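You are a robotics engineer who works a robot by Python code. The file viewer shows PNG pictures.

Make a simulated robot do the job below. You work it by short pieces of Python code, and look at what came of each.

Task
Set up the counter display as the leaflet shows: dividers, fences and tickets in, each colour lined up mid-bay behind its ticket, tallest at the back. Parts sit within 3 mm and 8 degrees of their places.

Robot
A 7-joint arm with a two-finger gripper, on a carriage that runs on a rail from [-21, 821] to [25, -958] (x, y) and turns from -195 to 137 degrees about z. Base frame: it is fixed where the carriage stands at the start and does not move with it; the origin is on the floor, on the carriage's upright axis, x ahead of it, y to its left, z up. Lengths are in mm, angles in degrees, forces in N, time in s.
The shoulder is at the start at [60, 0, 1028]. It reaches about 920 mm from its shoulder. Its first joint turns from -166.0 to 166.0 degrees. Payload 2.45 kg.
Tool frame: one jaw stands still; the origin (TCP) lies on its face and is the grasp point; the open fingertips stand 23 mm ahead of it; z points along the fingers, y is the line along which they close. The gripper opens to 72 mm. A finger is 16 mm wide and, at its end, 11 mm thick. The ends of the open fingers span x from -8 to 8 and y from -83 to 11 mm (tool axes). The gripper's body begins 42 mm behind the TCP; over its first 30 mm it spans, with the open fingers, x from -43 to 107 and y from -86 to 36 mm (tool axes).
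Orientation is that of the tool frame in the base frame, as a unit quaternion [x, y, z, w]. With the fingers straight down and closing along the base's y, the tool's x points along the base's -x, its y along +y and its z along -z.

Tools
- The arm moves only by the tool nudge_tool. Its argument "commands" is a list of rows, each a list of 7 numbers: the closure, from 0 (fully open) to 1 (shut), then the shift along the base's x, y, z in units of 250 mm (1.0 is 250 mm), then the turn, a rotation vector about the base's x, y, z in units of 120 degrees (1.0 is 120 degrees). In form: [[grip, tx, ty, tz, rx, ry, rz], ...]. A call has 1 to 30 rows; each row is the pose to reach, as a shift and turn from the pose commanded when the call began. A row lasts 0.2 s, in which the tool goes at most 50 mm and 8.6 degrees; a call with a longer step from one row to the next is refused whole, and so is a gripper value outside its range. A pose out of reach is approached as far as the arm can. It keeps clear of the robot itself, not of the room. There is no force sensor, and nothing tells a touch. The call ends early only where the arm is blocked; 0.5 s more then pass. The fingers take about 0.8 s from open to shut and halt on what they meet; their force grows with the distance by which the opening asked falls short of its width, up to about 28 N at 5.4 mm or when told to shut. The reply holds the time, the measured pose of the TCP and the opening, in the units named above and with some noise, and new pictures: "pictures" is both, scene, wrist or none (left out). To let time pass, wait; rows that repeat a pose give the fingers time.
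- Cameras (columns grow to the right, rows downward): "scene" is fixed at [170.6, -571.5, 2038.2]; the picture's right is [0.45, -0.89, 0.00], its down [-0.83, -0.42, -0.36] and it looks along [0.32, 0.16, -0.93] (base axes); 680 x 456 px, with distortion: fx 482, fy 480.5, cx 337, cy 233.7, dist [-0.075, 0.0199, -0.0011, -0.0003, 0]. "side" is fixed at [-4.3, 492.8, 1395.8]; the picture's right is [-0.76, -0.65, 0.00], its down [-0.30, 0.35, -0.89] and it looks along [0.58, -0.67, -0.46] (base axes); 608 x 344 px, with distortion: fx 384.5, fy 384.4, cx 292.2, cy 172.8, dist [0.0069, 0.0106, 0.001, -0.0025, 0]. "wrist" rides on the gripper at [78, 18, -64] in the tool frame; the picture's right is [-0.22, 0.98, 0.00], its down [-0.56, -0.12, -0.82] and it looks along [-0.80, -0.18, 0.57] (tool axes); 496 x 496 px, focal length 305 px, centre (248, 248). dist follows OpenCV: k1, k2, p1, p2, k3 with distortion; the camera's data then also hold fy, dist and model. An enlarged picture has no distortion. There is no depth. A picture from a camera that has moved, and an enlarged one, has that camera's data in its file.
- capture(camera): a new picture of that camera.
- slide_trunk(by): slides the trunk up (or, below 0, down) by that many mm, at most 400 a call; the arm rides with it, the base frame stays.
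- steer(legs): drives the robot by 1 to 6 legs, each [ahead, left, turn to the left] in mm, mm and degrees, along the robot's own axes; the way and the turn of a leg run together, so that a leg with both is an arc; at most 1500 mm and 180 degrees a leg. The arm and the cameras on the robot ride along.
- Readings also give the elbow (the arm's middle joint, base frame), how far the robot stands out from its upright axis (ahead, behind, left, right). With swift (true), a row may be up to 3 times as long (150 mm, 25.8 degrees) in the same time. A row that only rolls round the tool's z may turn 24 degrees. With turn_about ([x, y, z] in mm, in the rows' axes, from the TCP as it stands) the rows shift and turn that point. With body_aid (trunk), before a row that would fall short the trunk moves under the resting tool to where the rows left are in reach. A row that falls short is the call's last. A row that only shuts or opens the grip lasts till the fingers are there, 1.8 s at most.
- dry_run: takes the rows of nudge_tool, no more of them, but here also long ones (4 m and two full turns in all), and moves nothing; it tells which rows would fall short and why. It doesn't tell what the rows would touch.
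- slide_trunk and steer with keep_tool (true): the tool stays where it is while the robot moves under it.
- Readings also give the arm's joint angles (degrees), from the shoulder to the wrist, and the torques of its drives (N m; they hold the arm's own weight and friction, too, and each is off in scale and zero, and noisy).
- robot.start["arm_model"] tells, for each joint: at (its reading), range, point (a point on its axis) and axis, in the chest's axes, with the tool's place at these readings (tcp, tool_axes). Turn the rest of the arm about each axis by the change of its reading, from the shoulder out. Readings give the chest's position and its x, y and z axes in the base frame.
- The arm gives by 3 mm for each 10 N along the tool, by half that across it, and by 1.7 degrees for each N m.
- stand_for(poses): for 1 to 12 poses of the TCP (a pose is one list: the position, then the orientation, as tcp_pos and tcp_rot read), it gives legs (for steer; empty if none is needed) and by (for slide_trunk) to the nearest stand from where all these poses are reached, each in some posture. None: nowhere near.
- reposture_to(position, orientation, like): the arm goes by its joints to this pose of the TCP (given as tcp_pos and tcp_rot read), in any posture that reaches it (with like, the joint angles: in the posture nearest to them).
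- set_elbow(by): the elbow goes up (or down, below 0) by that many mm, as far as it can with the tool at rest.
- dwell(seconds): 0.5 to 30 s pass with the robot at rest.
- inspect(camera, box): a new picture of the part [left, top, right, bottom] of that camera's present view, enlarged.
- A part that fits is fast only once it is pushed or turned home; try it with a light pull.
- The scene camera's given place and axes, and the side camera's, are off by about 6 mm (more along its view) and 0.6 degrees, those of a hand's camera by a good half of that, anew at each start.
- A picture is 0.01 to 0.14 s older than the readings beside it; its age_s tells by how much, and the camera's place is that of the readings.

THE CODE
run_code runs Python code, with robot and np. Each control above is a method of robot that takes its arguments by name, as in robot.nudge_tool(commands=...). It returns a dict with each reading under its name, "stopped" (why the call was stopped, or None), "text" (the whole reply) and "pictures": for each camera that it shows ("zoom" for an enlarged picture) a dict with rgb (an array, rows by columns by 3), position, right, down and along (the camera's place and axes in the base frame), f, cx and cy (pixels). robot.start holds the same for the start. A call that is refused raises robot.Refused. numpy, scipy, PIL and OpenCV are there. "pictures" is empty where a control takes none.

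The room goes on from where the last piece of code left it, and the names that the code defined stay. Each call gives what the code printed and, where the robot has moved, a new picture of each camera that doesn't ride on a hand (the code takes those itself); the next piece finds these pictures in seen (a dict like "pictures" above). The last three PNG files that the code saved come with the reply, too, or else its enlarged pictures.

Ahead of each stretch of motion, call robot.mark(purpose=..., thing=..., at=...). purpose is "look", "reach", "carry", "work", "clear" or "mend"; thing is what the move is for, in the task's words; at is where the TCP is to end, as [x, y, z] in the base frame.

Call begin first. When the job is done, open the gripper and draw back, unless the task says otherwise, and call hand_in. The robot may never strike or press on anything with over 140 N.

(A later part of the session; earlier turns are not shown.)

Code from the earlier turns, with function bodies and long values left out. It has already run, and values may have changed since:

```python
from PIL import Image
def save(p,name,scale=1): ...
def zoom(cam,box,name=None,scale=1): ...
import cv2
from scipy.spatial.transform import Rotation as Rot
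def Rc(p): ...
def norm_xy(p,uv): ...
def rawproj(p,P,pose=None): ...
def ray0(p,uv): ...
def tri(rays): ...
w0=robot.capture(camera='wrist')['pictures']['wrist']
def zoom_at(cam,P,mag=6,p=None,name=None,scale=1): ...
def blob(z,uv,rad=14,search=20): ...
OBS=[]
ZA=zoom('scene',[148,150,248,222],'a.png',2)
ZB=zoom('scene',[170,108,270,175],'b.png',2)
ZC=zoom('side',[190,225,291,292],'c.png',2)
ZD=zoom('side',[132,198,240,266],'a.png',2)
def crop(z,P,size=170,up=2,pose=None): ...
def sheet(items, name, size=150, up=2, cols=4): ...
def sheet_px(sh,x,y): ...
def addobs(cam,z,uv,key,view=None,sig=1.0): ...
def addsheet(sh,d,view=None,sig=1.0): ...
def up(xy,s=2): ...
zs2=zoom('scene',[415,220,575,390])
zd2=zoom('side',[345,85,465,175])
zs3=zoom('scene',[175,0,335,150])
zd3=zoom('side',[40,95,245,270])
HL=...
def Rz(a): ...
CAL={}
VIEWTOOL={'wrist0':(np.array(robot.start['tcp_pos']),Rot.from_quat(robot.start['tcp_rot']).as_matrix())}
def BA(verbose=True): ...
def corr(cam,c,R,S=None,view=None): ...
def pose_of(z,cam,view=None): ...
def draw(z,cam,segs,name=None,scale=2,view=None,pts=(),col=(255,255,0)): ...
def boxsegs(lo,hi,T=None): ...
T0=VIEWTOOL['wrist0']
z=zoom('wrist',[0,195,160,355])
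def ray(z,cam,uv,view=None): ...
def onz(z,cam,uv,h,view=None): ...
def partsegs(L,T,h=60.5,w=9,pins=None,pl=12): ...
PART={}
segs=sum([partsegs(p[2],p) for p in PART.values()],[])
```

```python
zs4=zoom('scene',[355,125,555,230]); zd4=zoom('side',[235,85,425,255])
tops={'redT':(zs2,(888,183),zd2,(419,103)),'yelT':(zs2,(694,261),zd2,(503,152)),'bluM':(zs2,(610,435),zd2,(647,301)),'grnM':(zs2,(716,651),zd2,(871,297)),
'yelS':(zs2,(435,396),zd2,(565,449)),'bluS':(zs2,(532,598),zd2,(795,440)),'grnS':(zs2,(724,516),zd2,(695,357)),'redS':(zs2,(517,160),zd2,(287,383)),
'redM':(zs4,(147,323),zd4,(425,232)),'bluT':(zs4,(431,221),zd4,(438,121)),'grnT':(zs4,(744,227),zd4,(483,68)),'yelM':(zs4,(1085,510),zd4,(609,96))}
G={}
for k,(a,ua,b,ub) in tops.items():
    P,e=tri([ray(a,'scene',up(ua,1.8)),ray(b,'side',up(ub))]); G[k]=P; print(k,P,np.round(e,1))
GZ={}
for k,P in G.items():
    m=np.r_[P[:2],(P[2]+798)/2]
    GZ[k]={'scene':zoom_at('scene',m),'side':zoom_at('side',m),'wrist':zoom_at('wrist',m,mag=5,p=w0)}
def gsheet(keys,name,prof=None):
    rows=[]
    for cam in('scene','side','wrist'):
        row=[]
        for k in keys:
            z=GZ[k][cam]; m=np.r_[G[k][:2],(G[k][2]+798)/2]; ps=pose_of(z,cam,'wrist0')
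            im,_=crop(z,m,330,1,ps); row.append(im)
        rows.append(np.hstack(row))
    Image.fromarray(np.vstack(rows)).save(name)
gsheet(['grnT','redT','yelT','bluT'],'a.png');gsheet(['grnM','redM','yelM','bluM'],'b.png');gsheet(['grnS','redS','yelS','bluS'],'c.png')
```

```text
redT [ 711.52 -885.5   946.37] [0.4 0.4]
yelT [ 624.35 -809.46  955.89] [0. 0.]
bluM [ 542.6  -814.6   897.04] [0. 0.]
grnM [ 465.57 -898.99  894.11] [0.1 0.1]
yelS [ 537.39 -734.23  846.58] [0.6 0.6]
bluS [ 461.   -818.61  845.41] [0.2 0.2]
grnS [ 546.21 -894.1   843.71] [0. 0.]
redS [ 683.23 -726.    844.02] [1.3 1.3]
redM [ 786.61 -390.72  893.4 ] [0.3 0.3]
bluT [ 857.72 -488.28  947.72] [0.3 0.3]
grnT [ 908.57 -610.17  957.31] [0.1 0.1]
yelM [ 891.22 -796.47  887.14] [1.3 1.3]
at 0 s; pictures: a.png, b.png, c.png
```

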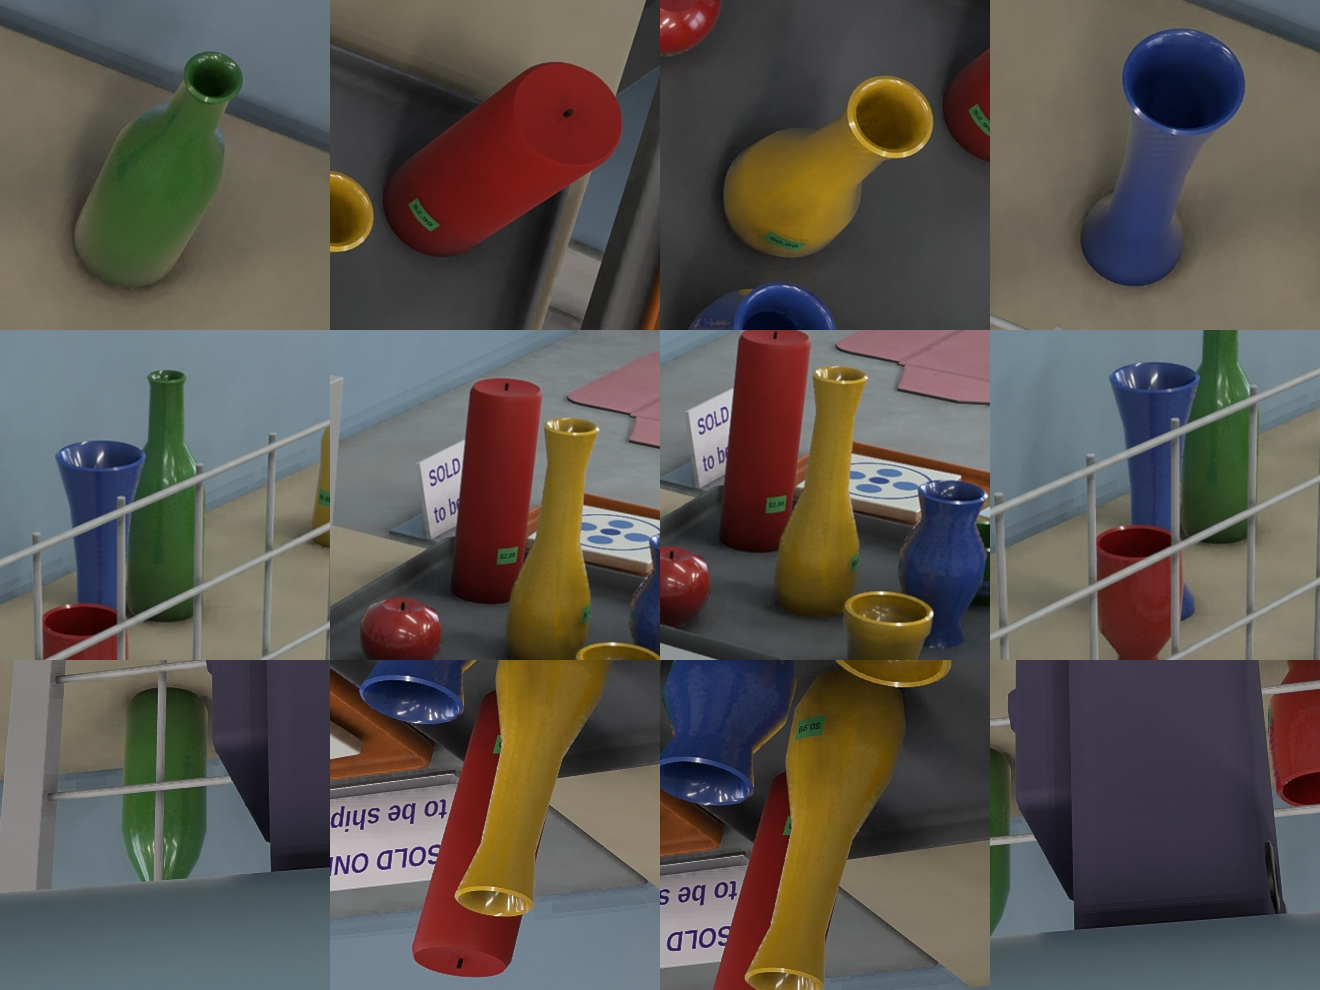

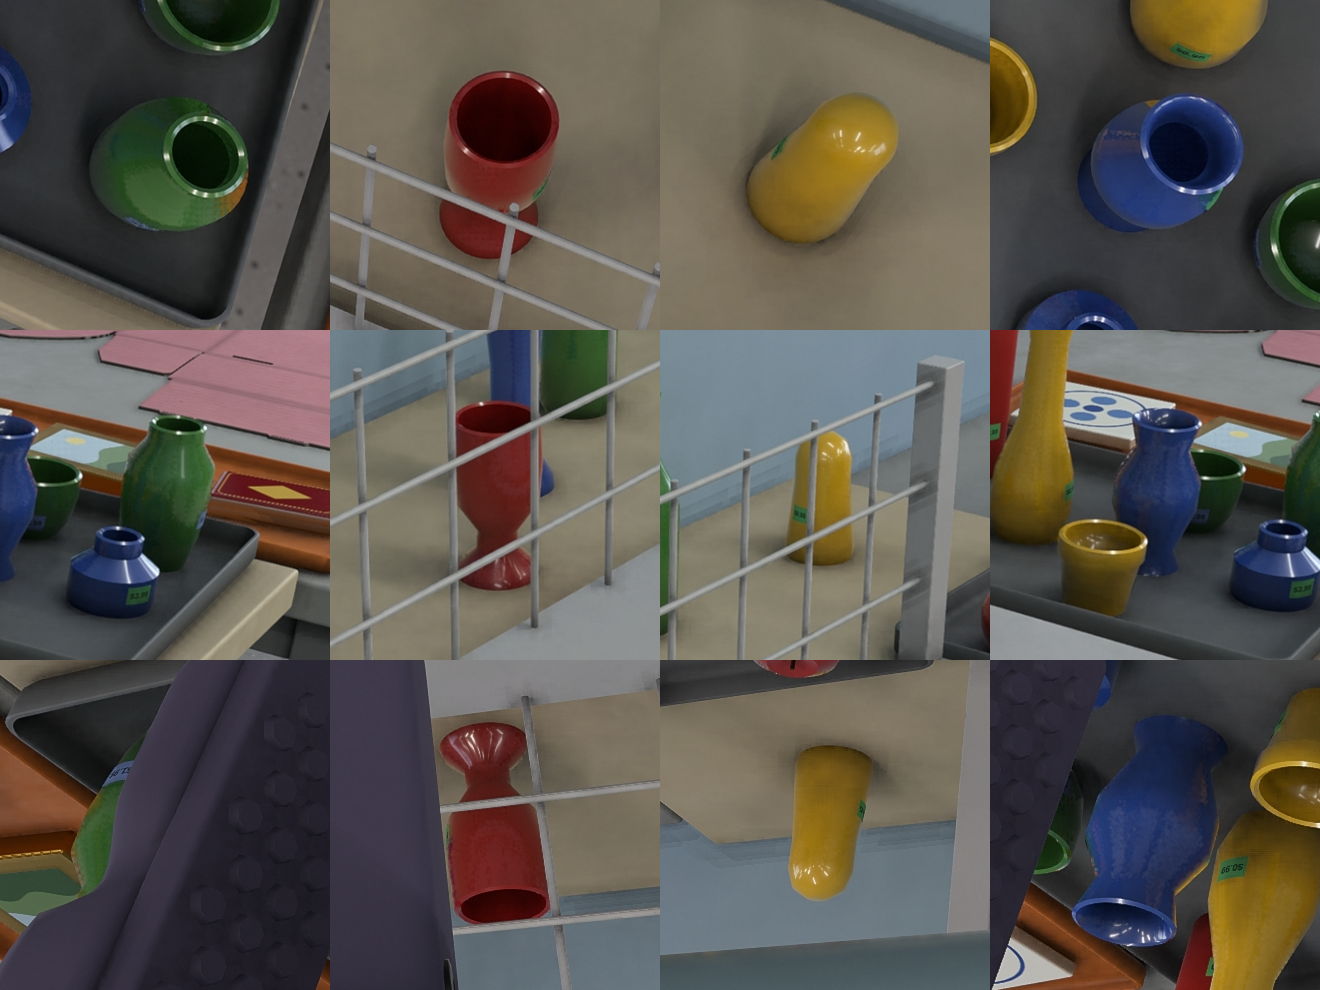

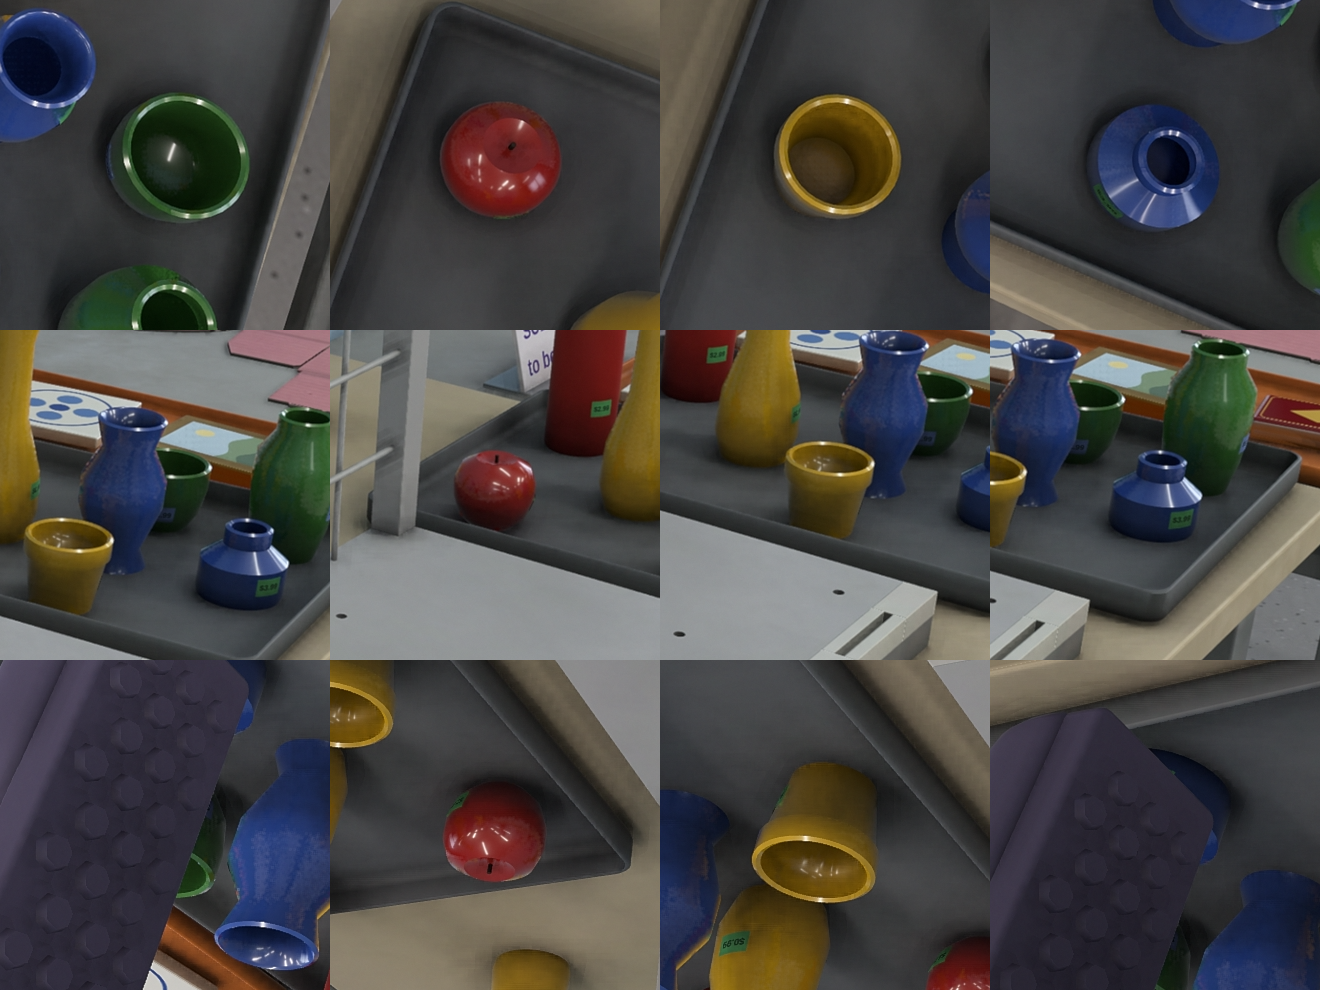

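```python
zl=zoom('scene',[235,90,335,157])
zl2=zoom('side',[160,155,261,212])
save(zl,'b.png',2); save(zl2,'c.png',2)
# leaflet plane from top corners and bottom corners
bl=tri([ray(zs3,'scene',(135,314)),ray(zd3,'side',(236,336))]); print(bl)
A=CAL['P']['lfL'];B=CAL['P']['lfR'];ex=(B-A)/np.linalg.norm(B-A); ey=bl[0]-A; print(np.linalg.norm(B-A),np.linalg.norm(ey),ey@ex); ey-=ex*(ey@ex); ey/=np.linalg.norm(ey)
def rect(z,cam,u0,u1,v0,v1,s=8,view=None):
    uu,vv=np.meshgrid(np.arange(u0,u1,1/s),np.arange(v0,v1,1/s)); P=A+uu[...,None]*ex+vv[...,None]*ey
    m=rawproj(z,P.reshape(-1,3),pose_of(z,cam,view)).reshape(*uu.shape,2).astype('float32')
    return cv2.remap(np.asarray(z['rgb']).astype('uint8'),m[...,0],m[...,1],cv2.INTER_CUBIC)
LF=rect(zl,'scene',270,420,195,300); Image.fromarray(LF).save('a.png')
```

```text
(array([756.44, 248.79, 801.46]), [0.07720392901119645, 0.07720392901117974])
419.55648996567476 301.5160561367297 1.2072340894003404
at 0 s; pictures: b.png, c.png, a.png
```

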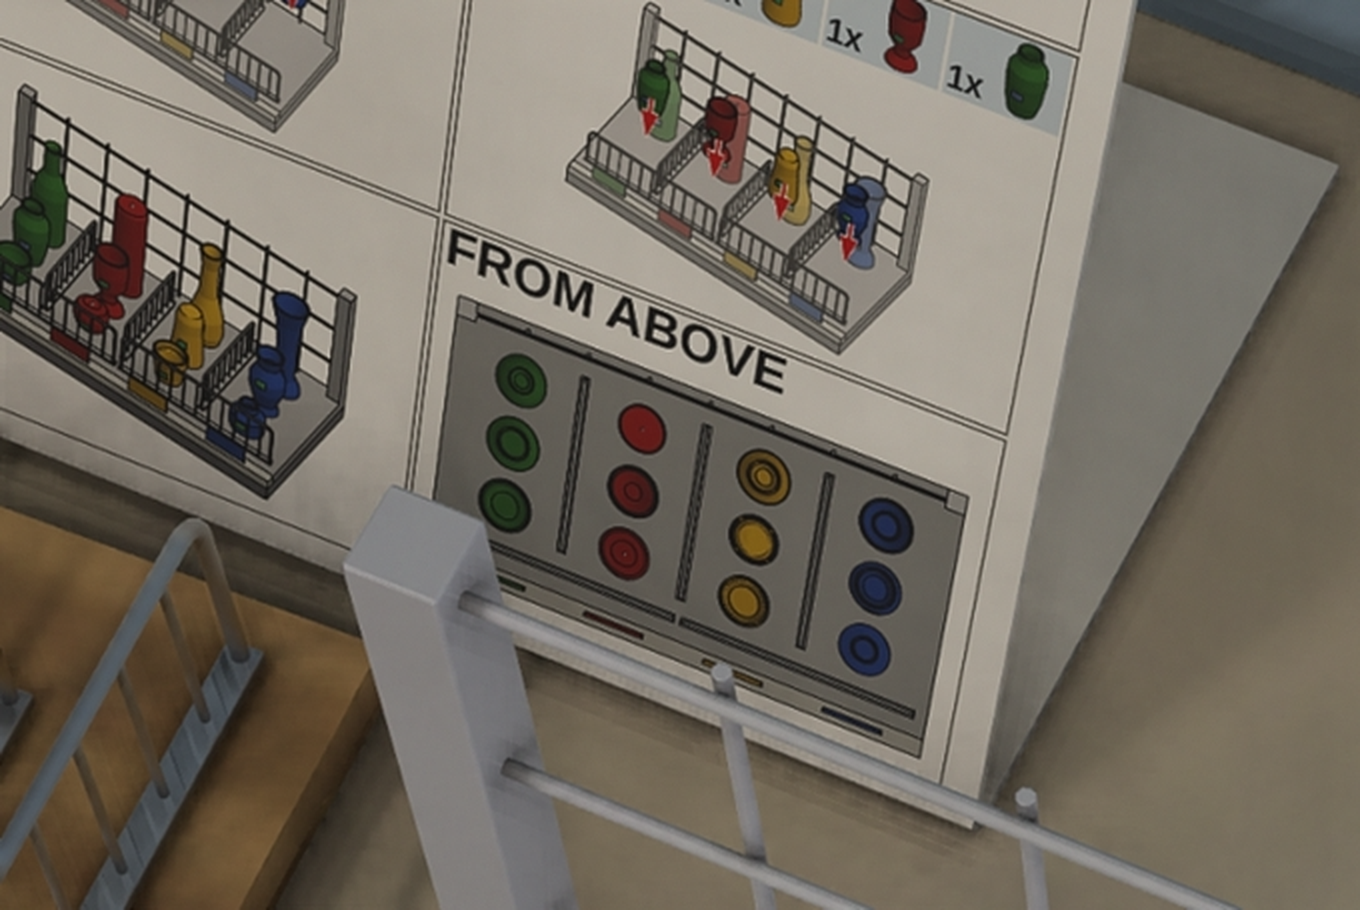

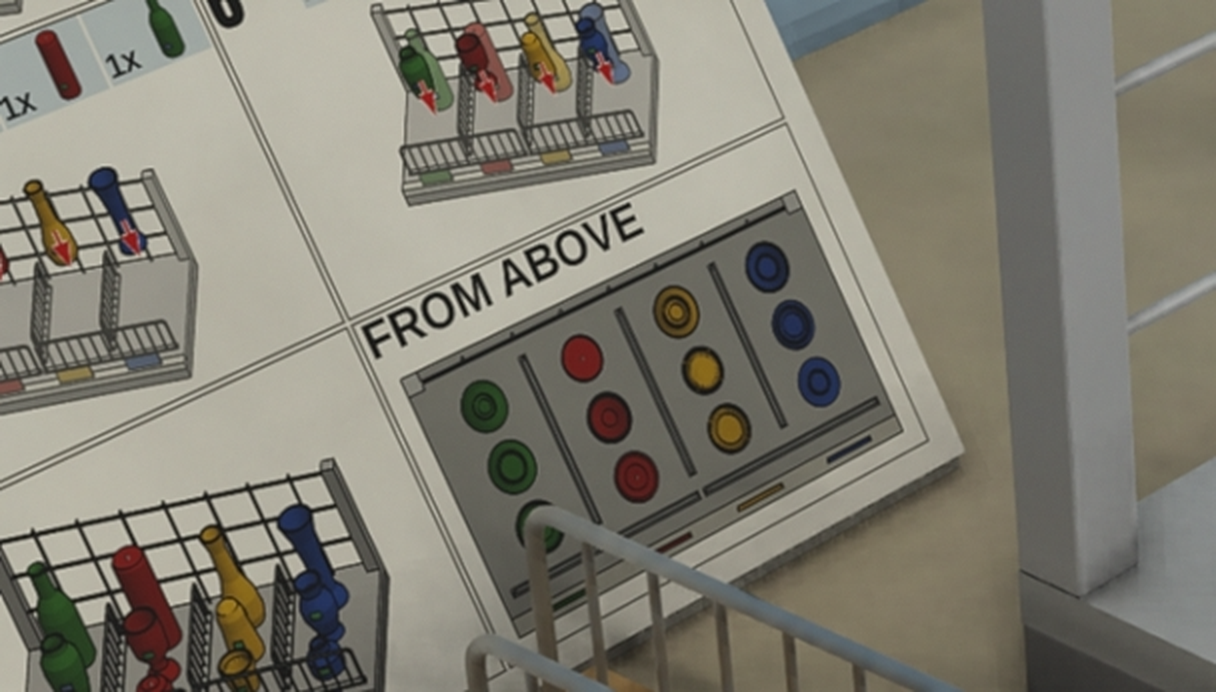

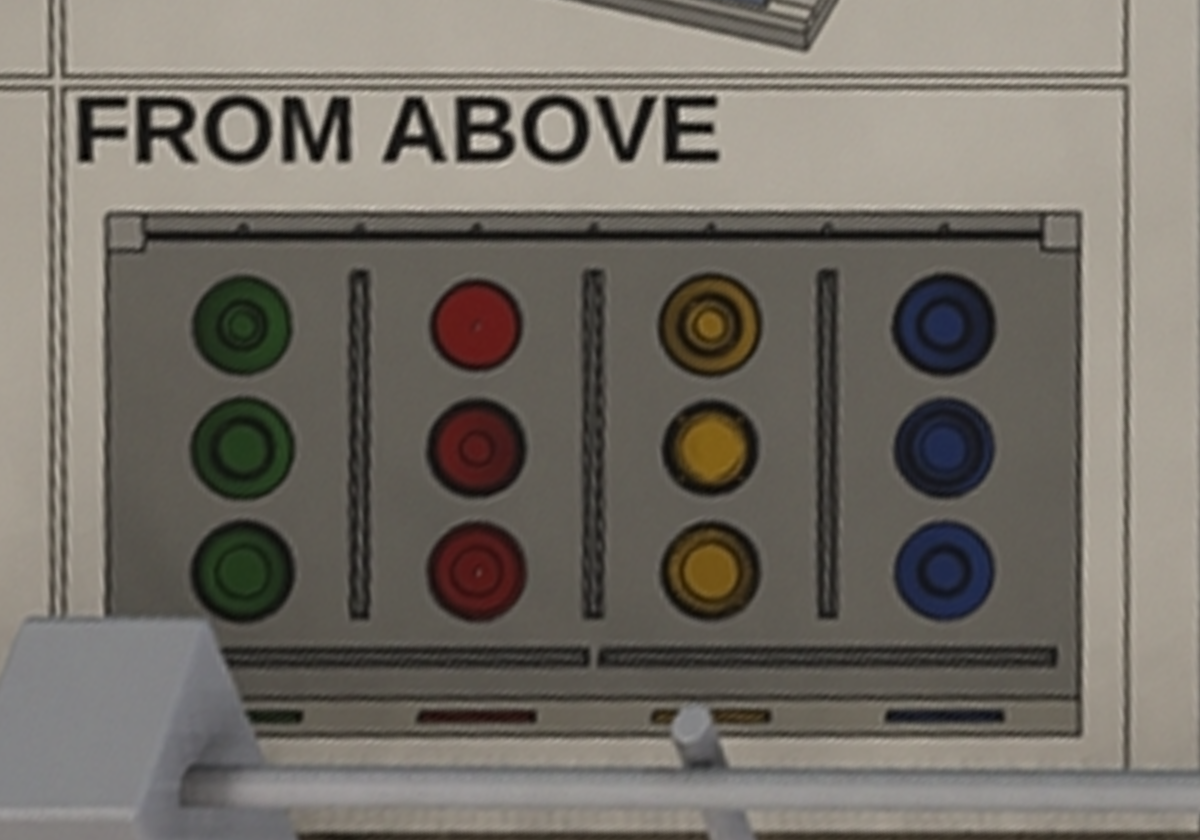

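```python
from scipy.spatial.transform import Slerp
R0=np.diag([-1.,1,-1])
def RT(yaw=0,tilt=0):  # tilt: fingers point forward (away from the camera side)
    return Rz(yaw)@Rot.from_euler('y',-tilt,degrees=True).as_matrix()@R0
def quat(R): return list(map(float,Rot.from_matrix(R).as_quat()))
ST=dict(p=np.array([131.0,-404.7,1156.8]),R=R0.copy(),g=0.0,last=robot.start); LOG=[]
def gap2g(mm): return float(np.clip(1-mm/72.,0,1))
def W(p=None,R=None,g=None,v=240,b=0): return dict(p=None if p is None else np.array(p,float),R=R,g=g,v=v,b=b)
def plan(wps,acc=450,start=None):
    st=start or ST
    pts=[dict(p=st['p'],R=st['R'],g=st['g'],v=240,b=0)]
    for w in wps:
        w=dict(w)
        for k in'pRg':
            if w[k] is None: w[k]=pts[-1][k]
        pts.append(w)
    n=len(pts)-1; K=48/8.0
    rv=[Rot.from_matrix(pts[i+1]['R']@pts[i]['R'].T).as_rotvec() for i in range(n)]
    L=[max(np.linalg.norm(pts[i+1]['p']-pts[i]['p']),np.degrees(np.linalg.norm(rv[i]))*K,1e-3) for i in range(n)]
    cum=np.r_[0,np.cumsum(L)]; s=np.linspace(0,cum[-1],max(int(cum[-1]*2),40))
    bb=[0]+[min(pts[i]['b'],L[i-1]*(0.5 if pts[i-1]['b'] else 0.95),L[i]*(0.5 if pts[i+1]['b'] else 0.95)) for i in range(1,n)]+[0]
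    def ramp(x,b): return np.maximum(x,0) if b<=0 else np.where(x<-b,0,np.where(x>b,x,(x+b)**2/(4*b)))
    fr=[(ramp(s-cum[i],bb[i])-ramp(s-cum[i+1],bb[i+1]))/L[i] for i in range(n)]
    P=pts[0]['p']+sum(fr[i][:,None]*(pts[i+1]['p']-pts[i]['p']) for i in range(n))
    Gr=np.interp(s,cum,[q['g'] for q in pts])
    Rr=Rot.from_matrix(np.repeat(pts[0]['R'][None],len(s),0))
    for i in range(n): Rr=Rot.from_rotvec(fr[i][:,None]*rv[i])*Rr
    ds=np.maximum(np.maximum(np.linalg.norm(np.diff(P,axis=0),axis=1),np.degrees((Rr[1:]*Rr[:-1].inv()).magnitude())*K),1e-6)
    vm=np.array([pts[min(np.searchsorted(cum,x,'right'),n)]['v'] for x in s],float); vm[0]=min(vm[0],40);vm[-1]=min(vm[-1],15)
    for i in range(1,n):
        j=np.argmin(abs(s-cum[i])); a=pts[i]['p']-pts[i-1]['p'];c=pts[i+1]['p']-pts[i]['p']
        dv=np.linalg.norm(a/L[i-1]-c/L[i])
        if dv>0.15:
            m=abs(s-cum[i])<=max(bb[i],0.5); vm[m]=np.minimum(vm[m],max(np.sqrt(acc*2*bb[i]/dv),20))
    for i in range(1,len(s)): vm[i]=min(vm[i],np.sqrt(vm[i-1]**2+2*acc*ds[i-1]))
    for i in range(len(s)-2,-1,-1): vm[i]=min(vm[i],np.sqrt(vm[i+1]**2+2*acc*ds[i]))
    t=np.r_[0,np.cumsum(ds*2/(vm[1:]+vm[:-1]))]; N=max(int(np.ceil(t[-1]/0.2)),1); tt=np.linspace(0,t[-1],N+1)[1:]; tt[-1]=t[-1]
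    Pp=np.stack([np.interp(tt,t,P[:,k]) for k in range(3)],1); RR=Slerp(t,Rr)(tt).as_matrix(); gg=np.interp(tt,t,Gr)
    return list(zip(Pp,RR,gg))
def torows(tr,st=None):
    st=st or ST
    return [[float(np.clip(g,0,1))]+list(map(float,(p-st['p'])/250))+list(map(float,np.degrees(Rot.from_matrix(R@st['R'].T).as_rotvec())/120)) for p,R,g in tr]
def report(r,quiet=False):
    ST['last']=r; p=np.array(r['tcp_pos']);R=Rot.from_quat(r['tcp_rot']).as_matrix()
    e=p-ST['p']; er=np.degrees(Rot.from_matrix(R@ST['R'].T).as_rotvec()); LOG.append((r['time_s'],ST['p'].copy(),ST['R'].copy(),p,R,r['joint angles'],r['joint torques'],r['finger_gap']))
    if not quiet: print('t',r['time_s'],'cmd',ST['p'],'err',e,'rot',er,'gap',r['finger_gap'],'stop',r['stopped'],'\n  q',r['joint angles'],'tau',r['joint torques'],'elbow',r['elbow'])
    if r['stopped']: print(r['text'])
def run(tr,quiet=False):
    while tr:
        part,tr=tr[:30],tr[30:]
        r=robot.nudge_tool(commands=torows(part))
        ST['p'],ST['R'],ST['g']=part[-1][0].copy(),part[-1][1].copy(),float(part[-1][2]); report(r,quiet)
        if r['stopped']: raise RuntimeError('stopped: '+str(r['stopped']))
    return r
def go(*wps,acc=450,quiet=False): return run(plan(wps,acc),quiet)
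def grip(g,quiet=False): return run([(ST['p'],ST['R'],g)],quiet)
def dry(*wps):
    tr=plan(wps); k=max(1,int(np.ceil(len(tr)/30))); tr=tr[::-1][::k][::-1]
    r=robot.dry_run(commands=torows(tr)); print(len(tr),r['text'])
def mark(purpose,thing,at): robot.mark(purpose=purpose,thing=thing,at=[round(float(a),1) for a in at])
def D(a,b,h=0): d=CAL['disp']; return d[:3]+Rz(d[3])@np.array([a,b,h],float)
poses=[list(map(float,p))+quat(R) for p,R in [((602,150,875),RT(4)),((602,150,990),RT(4)),(D(114,-125,60),RT(2)),(D(114,-125,160),RT(2)),(D(0,-125,60),RT(-88)),(D(-32,-187,30),RT(-88)),((430,130,850),RT(-88))]]
print(robot.stand_for(poses=poses)['text'])
tr=plan([W((610,25,930),RT(4.2),gap2g(22))]); print(len(tr)); print(np.array(torows(tr)))
```

```text
legs: [[3.4, -130.4, 0.0]]
by: 0.0
17
[[ 0.02  0.04  0.04 -0.02  0.    0.    0.  ]
 [ 0.05  0.14  0.12 -0.06  0.    0.    0.  ]
 [ 0.1   0.26  0.24 -0.12  0.    0.    0.  ]
 [ 0.14  0.39  0.35 -0.19  0.    0.    0.01]
 [ 0.19  0.52  0.47 -0.25  0.    0.    0.01]
 [ 0.24  0.65  0.58 -0.31  0.    0.    0.01]
 [ 0.28  0.78  0.7  -0.37  0.    0.    0.01]
 [ 0.33  0.91  0.82 -0.43  0.    0.    0.02]
 [ 0.38  1.04  0.93 -0.49  0.    0.    0.02]
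 [ 0.42  1.17  1.05 -0.55  0.    0.    0.02]
 [ 0.47  1.3   1.16 -0.61  0.    0.    0.02]
 [ 0.52  1.43  1.28 -0.68  0.    0.    0.03]
 [ 0.56  1.56  1.4  -0.74  0.    0.    0.03]
 [ 0.61  1.69  1.51 -0.8   0.    0.    0.03]
 [ 0.65  1.81  1.62 -0.86  0.    0.    0.03]
 [ 0.68  1.88  1.69 -0.89  0.    0.    0.03]
 [ 0.69  1.92  1.72 -0.91  0.    0.    0.04]]
at 0 s; pictures: scene, side
```

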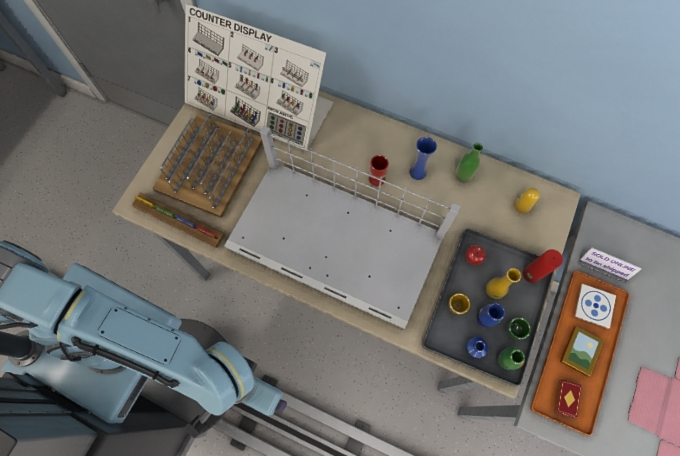

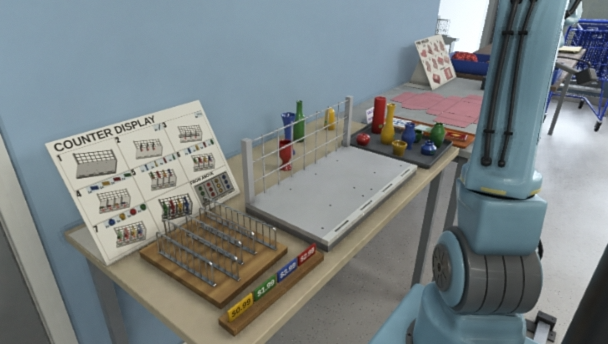

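```python
mark('reach','divider',(610,28,925))
r=robot.steer(legs=[[4.4,-170,0]]); print(r['text'])
ST['p']=np.array(r['tcp_pos']); ST['R']=R0.copy(); ST['last']=r
w1=robot.capture(camera='wrist')['pictures']['wrist']
def obs_holes(view,keys,p=None,search=30,show=None):
    p=p or robot.capture(camera='wrist')['pictures']['wrist']; out=[]
    for k in keys:
        P=CAL['P'][k]; ps=pose_of(p,'wrist'); q=(P-ps[0])@ps[1]; uv=rawproj(p,P,ps)[0]
        if q[2]<0 or uv.min()<8 or uv.max()>488: continue
        mag=float(np.clip(q[2]/80,1.5,6)); w=248/mag; u,v=np.clip(uv,w,496-w)
        z=zoom('wrist',[u-w,v-w,u+w,v+w]); e=rawproj(z,P,pose_of(z,'wrist'))[0]
        rad=int(3.2*z['f']/q[2]*1.5+5); c,a=blob(z,e,rad=rad,search=search)
        im=cv2.getRectSubPix(np.asarray(z['rgb']).astype('uint8'),(100,100),tuple(map(float,c))); out.append((k,z,c,im)); print(k,c-e,round(a),end=' | ')
    print()
    if show and out: Image.fromarray(np.hstack([o[3] for o in out])).save(show)
    return out
def accept(out,view,keys=None):
    for k,z,c,im in out:
        if keys is None or k in keys: OBS.append(dict(cam='wrist',key=k,n=norm_xy(z,c+0.5)[0],c=np.array(z['position']),R=Rc(z),view=view))
    l=ST['last']; VIEWTOOL[view]=(np.array(l['tcp_pos']),Rot.from_quat(l['tcp_rot']).as_matrix())
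o1=obs_holes('w1',list(HL),w1,show='a.png'); save(w1,'b.png',1.5); L1=r
print('cam in tool',R0.T@(w1['position']-np.array(r['tcp_pos'])))
dry(W((610,28,925),RT(4.2),gap2g(22)))
```

```text
time_s: 1.7
tcp_pos: [135.8, -572.1, 1156.1]
tcp_rot: [0.0, 1.0, 0.0, 0.001]
finger_gap: 71.8
joint angles: [51.3, 9.6, -33.0, 103.8, -17.4, 80.7, -109.1]
joint torques: [0.07, -12.81, -0.47, -8.16, 0.13, -0.16, -0.09]
elbow: [109.6, -260.1, 1423.8]
trunk travel left (down, up): [-511.0, 79.0]
robot x, y, heading: [5.0, -165.0, -0.0]
stands out: [218.0, 228.0, 1202.0, 1004.0]
chest position: [4.4, -167.4, 1028.2]
chest axes: [[1.0, 0.0, 0.0001], [0.0, 1.0, 0.0001], [-0.0001, -0.0001, 1.0]]
d1b [1.01 6.72] 157 | d2b [0.45 6.72] 140 | d3b [-0.25  6.94] 125 | d1f [0.56 6.72] 284 | d2f [-0.45  6.9 ] 247 | d3f [-1.1   7.09] 213 | f1r [-0.71  6.97] 310 | f2l [-0.92  7.17] 292 | f2r [ 48.21 -33.41] 737 | 
cam in tool [ 78.7  15.8 -64.6]
19 every row is in reach
at 2 s; pictures: scene, side, a.png, b.png
```

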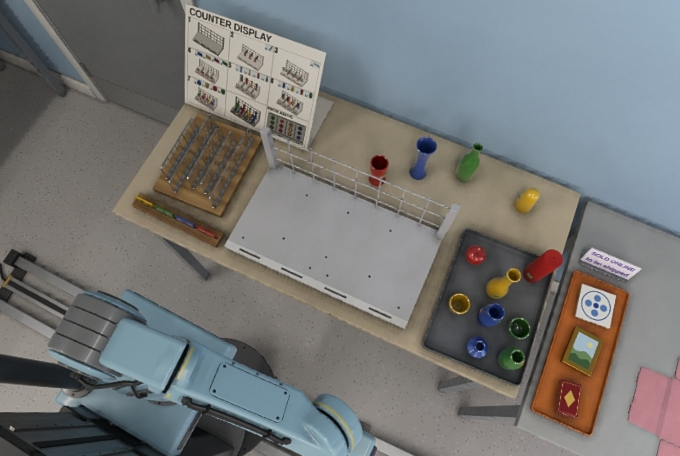

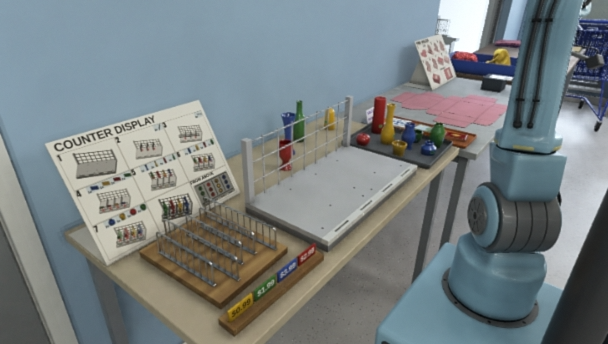

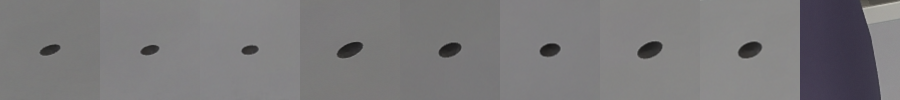

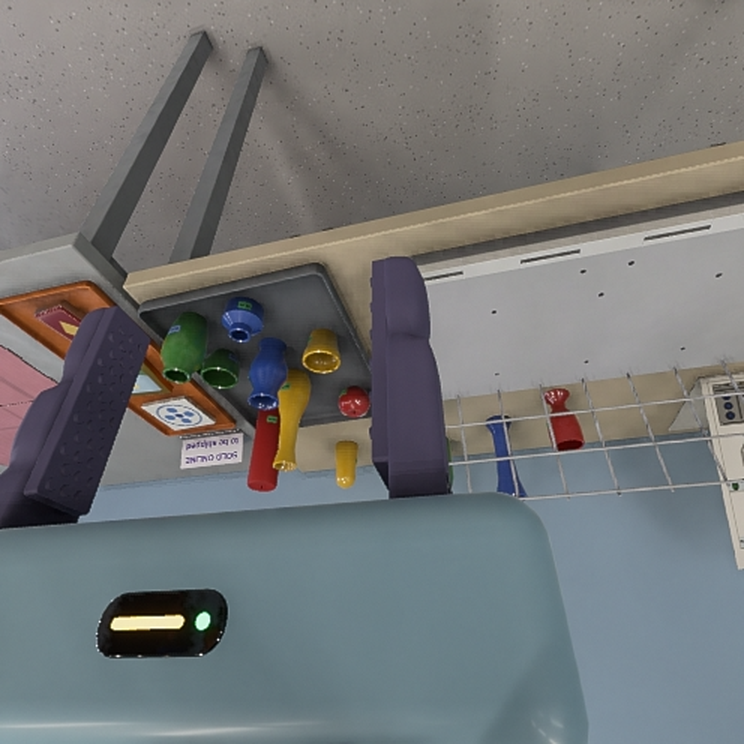

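```python
accept(o1,'w1',[k for k in HL if k!='f2r'])
for k,P in G.items():
    m=np.r_[P[:2],(P[2]+798)/2]; GZ[k]['w1']=zoom_at('wrist',m,mag=5,p=w1)
mark('reach','divider',(610,30,925))
r=go(W((590,20,975),RT(4.2),gap2g(22),b=40),W((610,30,925),v=150))
w2=robot.capture(camera='wrist')['pictures']['wrist']; save(w2,'a.png',2)
print('cam in tool',ST['R'].T@(w2['position']-ST['p']))
def toolsegs(T,gap): return boxsegs((-8,0,-20),(8,11,23),T)+boxsegs((-8,-gap-11,-20),(8,-gap,23),T)
T=(ST['p'],ST['R'])
Z2s=zoom_at('scene',ST['p']); Z2d=zoom_at('side',ST['p'])
draw(Z2s,'scene',toolsegs(T,r['finger_gap']),'b.png');draw(Z2d,'side',toolsegs(T,r['finger_gap']),'c.png');
```

```text
t 6.1 cmd [610.  30. 925.] err [ 1.  -1.6 -1. ] rot [-0.1  -0.35 -0.3 ] gap 21.5 stop None 
  q [-15.8, 44.6, 6.5, 87.0, -21.5, 56.7, 5.5] tau [0.42, -26.22, 0.57, -6.86, 0.07, -0.08, -0.05] elbow [364.1, -79.2, 1289.8]
cam in tool [ 79.24  14.64 -61.  ]
at 6 s; pictures: scene, side, a.png, b.png, c.png
```

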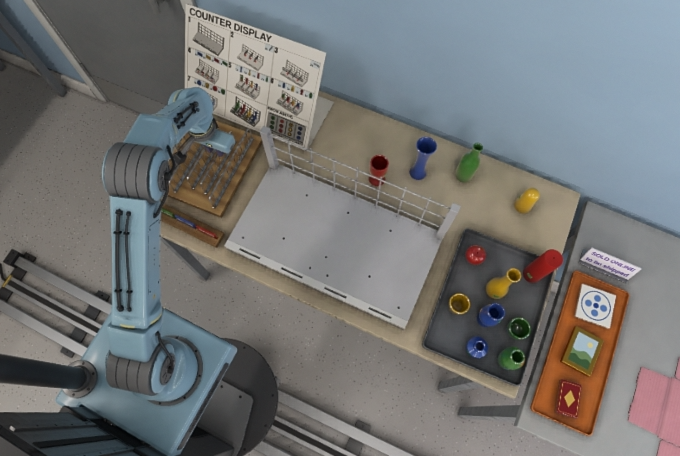

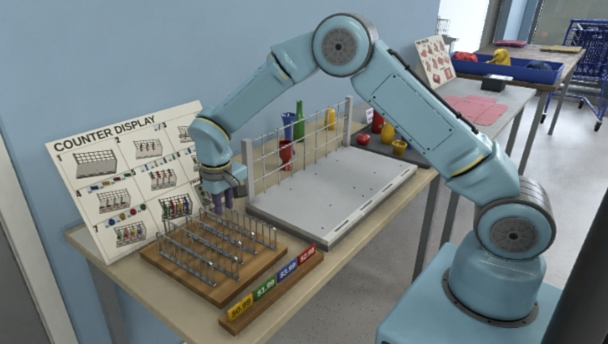

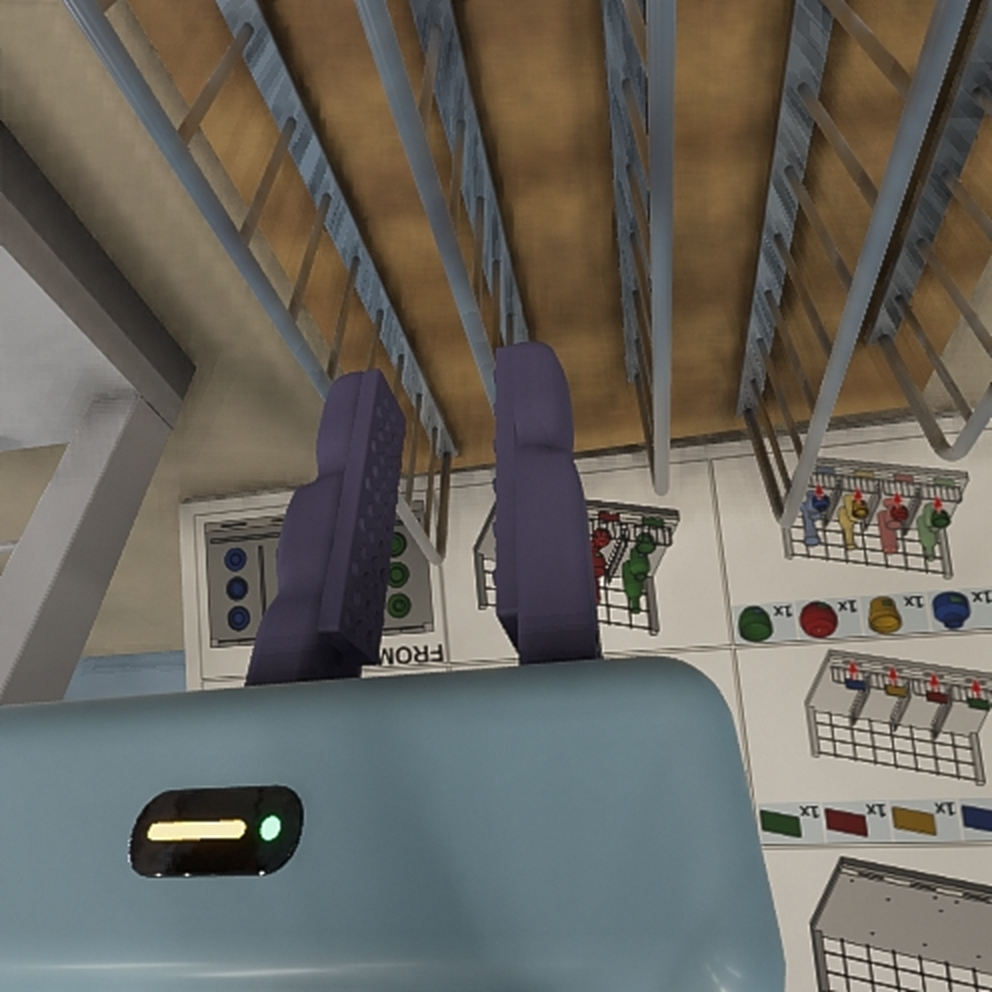

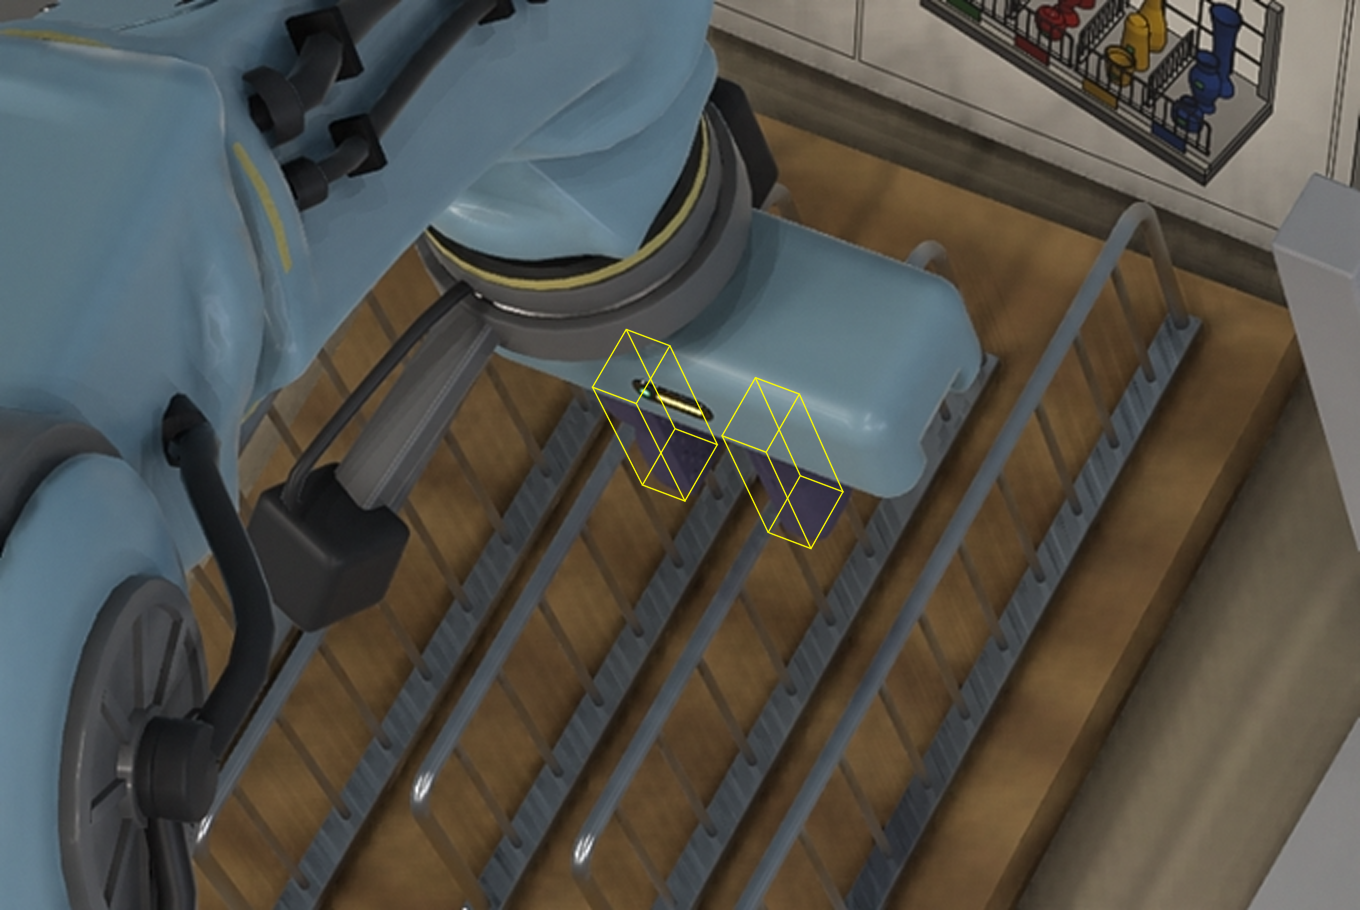

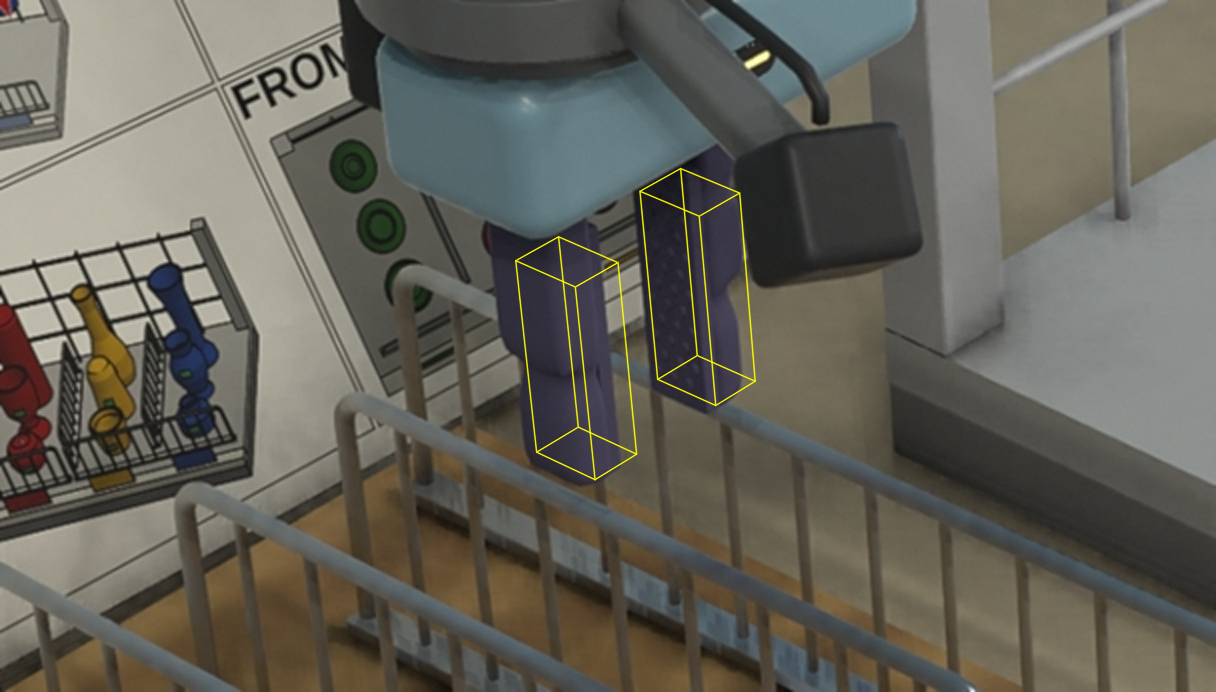

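```python
zf0=z
zf1=zoom('wrist',[110,180,270,340])
def enh(z,name,scale=2,gain=3):
    im=cv2.resize(np.asarray(z['rgb']).astype('uint8'),None,fx=scale,fy=scale,interpolation=cv2.INTER_CUBIC).astype(float)
    im=np.clip((im-20)*gain,0,255).astype('uint8'); Image.fromarray(im).save(name); return im
enh(zf0,'a.png',2,3.5); enh(zf1,'b.png',2,3.5)
zled=zoom('wrist',[50,370,170,490],'c.png',1)
```

```text
at 6 s; pictures: a.png, b.png, c.png
```

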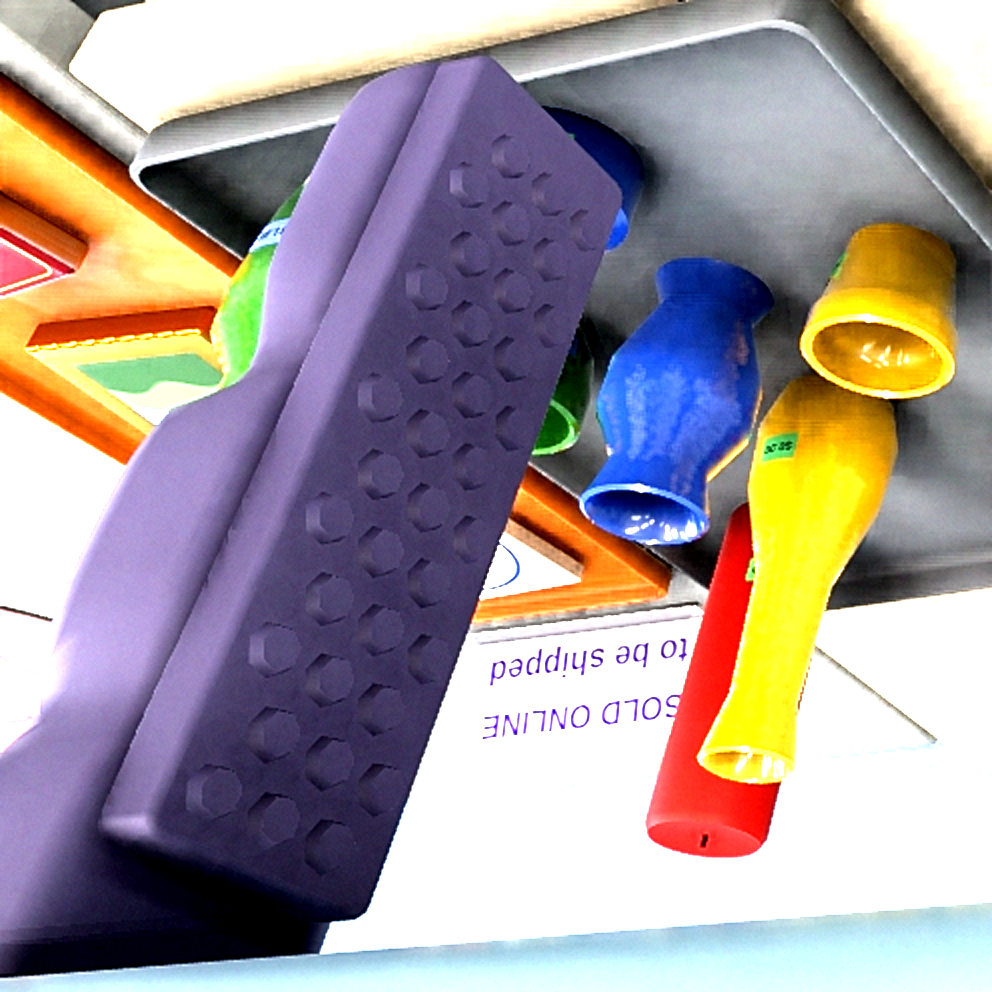

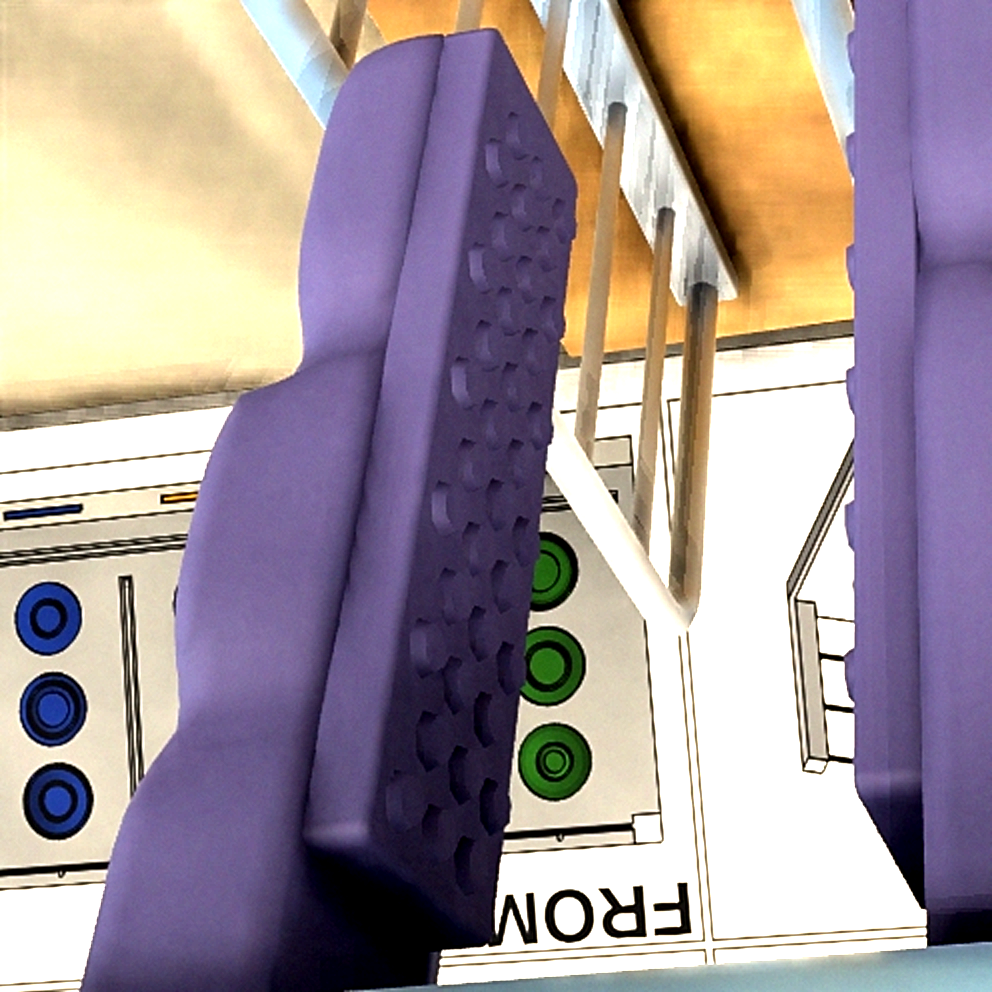

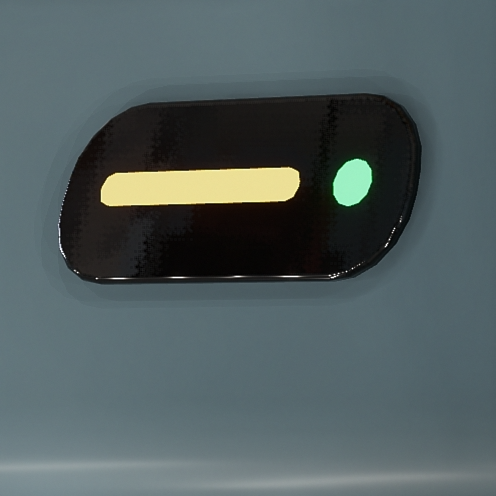

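```python
RM=T0[1].T@Rc(w0); print(RM, T0[1].T@Rc(w1)-RM)
# exact nominal mount from the look-at geometry
Rs=[T0[1].T@Rc(w0),Rot.from_quat(L1['tcp_rot']).as_matrix().T@Rc(w1),Rot.from_quat(ST['last']['tcp_rot']).as_matrix().T@Rc(w2)]
for R in Rs: print(np.degrees(Rot.from_matrix(R@Rs[0].T).as_rotvec()))
RM=Rot.from_matrix(Rs).mean().as_matrix(); CM=np.array([78,18,-64.])
prs=[((487,57),(497,30)),((622,195),(577,187)),((153,828),(368,838)),((368,912),(490,940)),
((470,184),(495,160)),((431,286),(480,267)),((383,395),(464,382)),((332,518),(445,508)),((276,649),(424,646)),((216,793),(400,797)),((513,155),(516,133)),((275,820),(434,830)),((328,846),(467,865))]
def tray(z,uv,RM_=None,CM_=None):
    d=(RM if RM_ is None else RM_)@np.r_[norm_xy(z,np.array(uv)+0.5)[0],1]; return (CM if CM_ is None else CM_).copy(),d/np.linalg.norm(d)
for a,b in prs:
    c0,d0=tray(zf0,up(a));c1,d1=tray(zf1,up(b)); P,e=tri([(c0+[0,71.8,0],d0),(c1+[0,21.5,0],d1)]); print(P,round(e[0],2))
```

```text
[[-0.22 -0.56 -0.8 ]
 [ 0.98 -0.13 -0.18]
 [ 0.   -0.82  0.58]] [[ 0.  0. -0.]
 [ 0.  0.  0.]
 [-0. -0. -0.]]
[0. 0. 0.]
[-0.   -0.16 -0.06]
[ 0.09 -0.08 -0.16]
[ 0.85 -1.12 25.45] 0.06
[-14.43  -1.15  25.51] 0.11
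[  0.42  -1.46 -28.77] 0.03
[-15.16  -1.53 -28.25] 0.03
[-1.87 -1.26 16.59] 0.18
[-2.35 -1.46  8.44] 0.14
[-2.08 -1.28 -0.24] 0.07
[-2.08 -1.27 -8.84] 0.14
[ -2.05  -1.28 -17.34] 0.13
[ -2.2   -1.43 -25.72] 0.18
[-4.13 -1.23 20.99] 0.18
[ -6.45  -1.44 -25.69] 0.17
[-10.37  -1.2  -25.94] 0.06
at 6 s; pictures: none, as the robot has not moved
```

```python
for uv,x in [((857,785),0.42),((855,300),0.6),((847,265),-1.0),((847,392),-1.0),((846,525),-1.0),((847,680),-1.0)]:
    c,d=tray(zf1,up(uv)); print(c+d*(x-c[0])/d[0])
for uv,x in [((368,838),0.42),((433,450),0.6),((487,100),0.8)]:
    c,d=tray(zf1,up(uv)); print('mov',c+d*(x-c[0])/d[0]+[0,21.5,0])
# world points seen now by the wrist camera
pts=[PART['E'][0]+Rz(4.2)@[122,0,4],PART['B'][0]+Rz(4.2)@[122,0,4],D(228,250,0),A+ex*140+ey*300]
items=[('wrist',P,w2) for P in pts]
ZW2=zoom('wrist',[60,150,260,350],'a.png',2.4); ZW3=zoom('wrist',[296,130,496,330],'b.png',2.4)
```

```text
[  0.42   0.78 -28.32]
[ 0.6   0.7  -0.33]
[-1.   -0.12  3.56]
[-1.   -0.09 -5.18]
[ -1.    -0.11 -13.48]
[ -1.    -0.03 -22.21]
mov [  0.42  -1.47 -28.73]
mov [ 0.6  -1.16 -6.65]
mov [ 0.8  -1.11 19.39]
at 6 s; pictures: a.png, b.png
```

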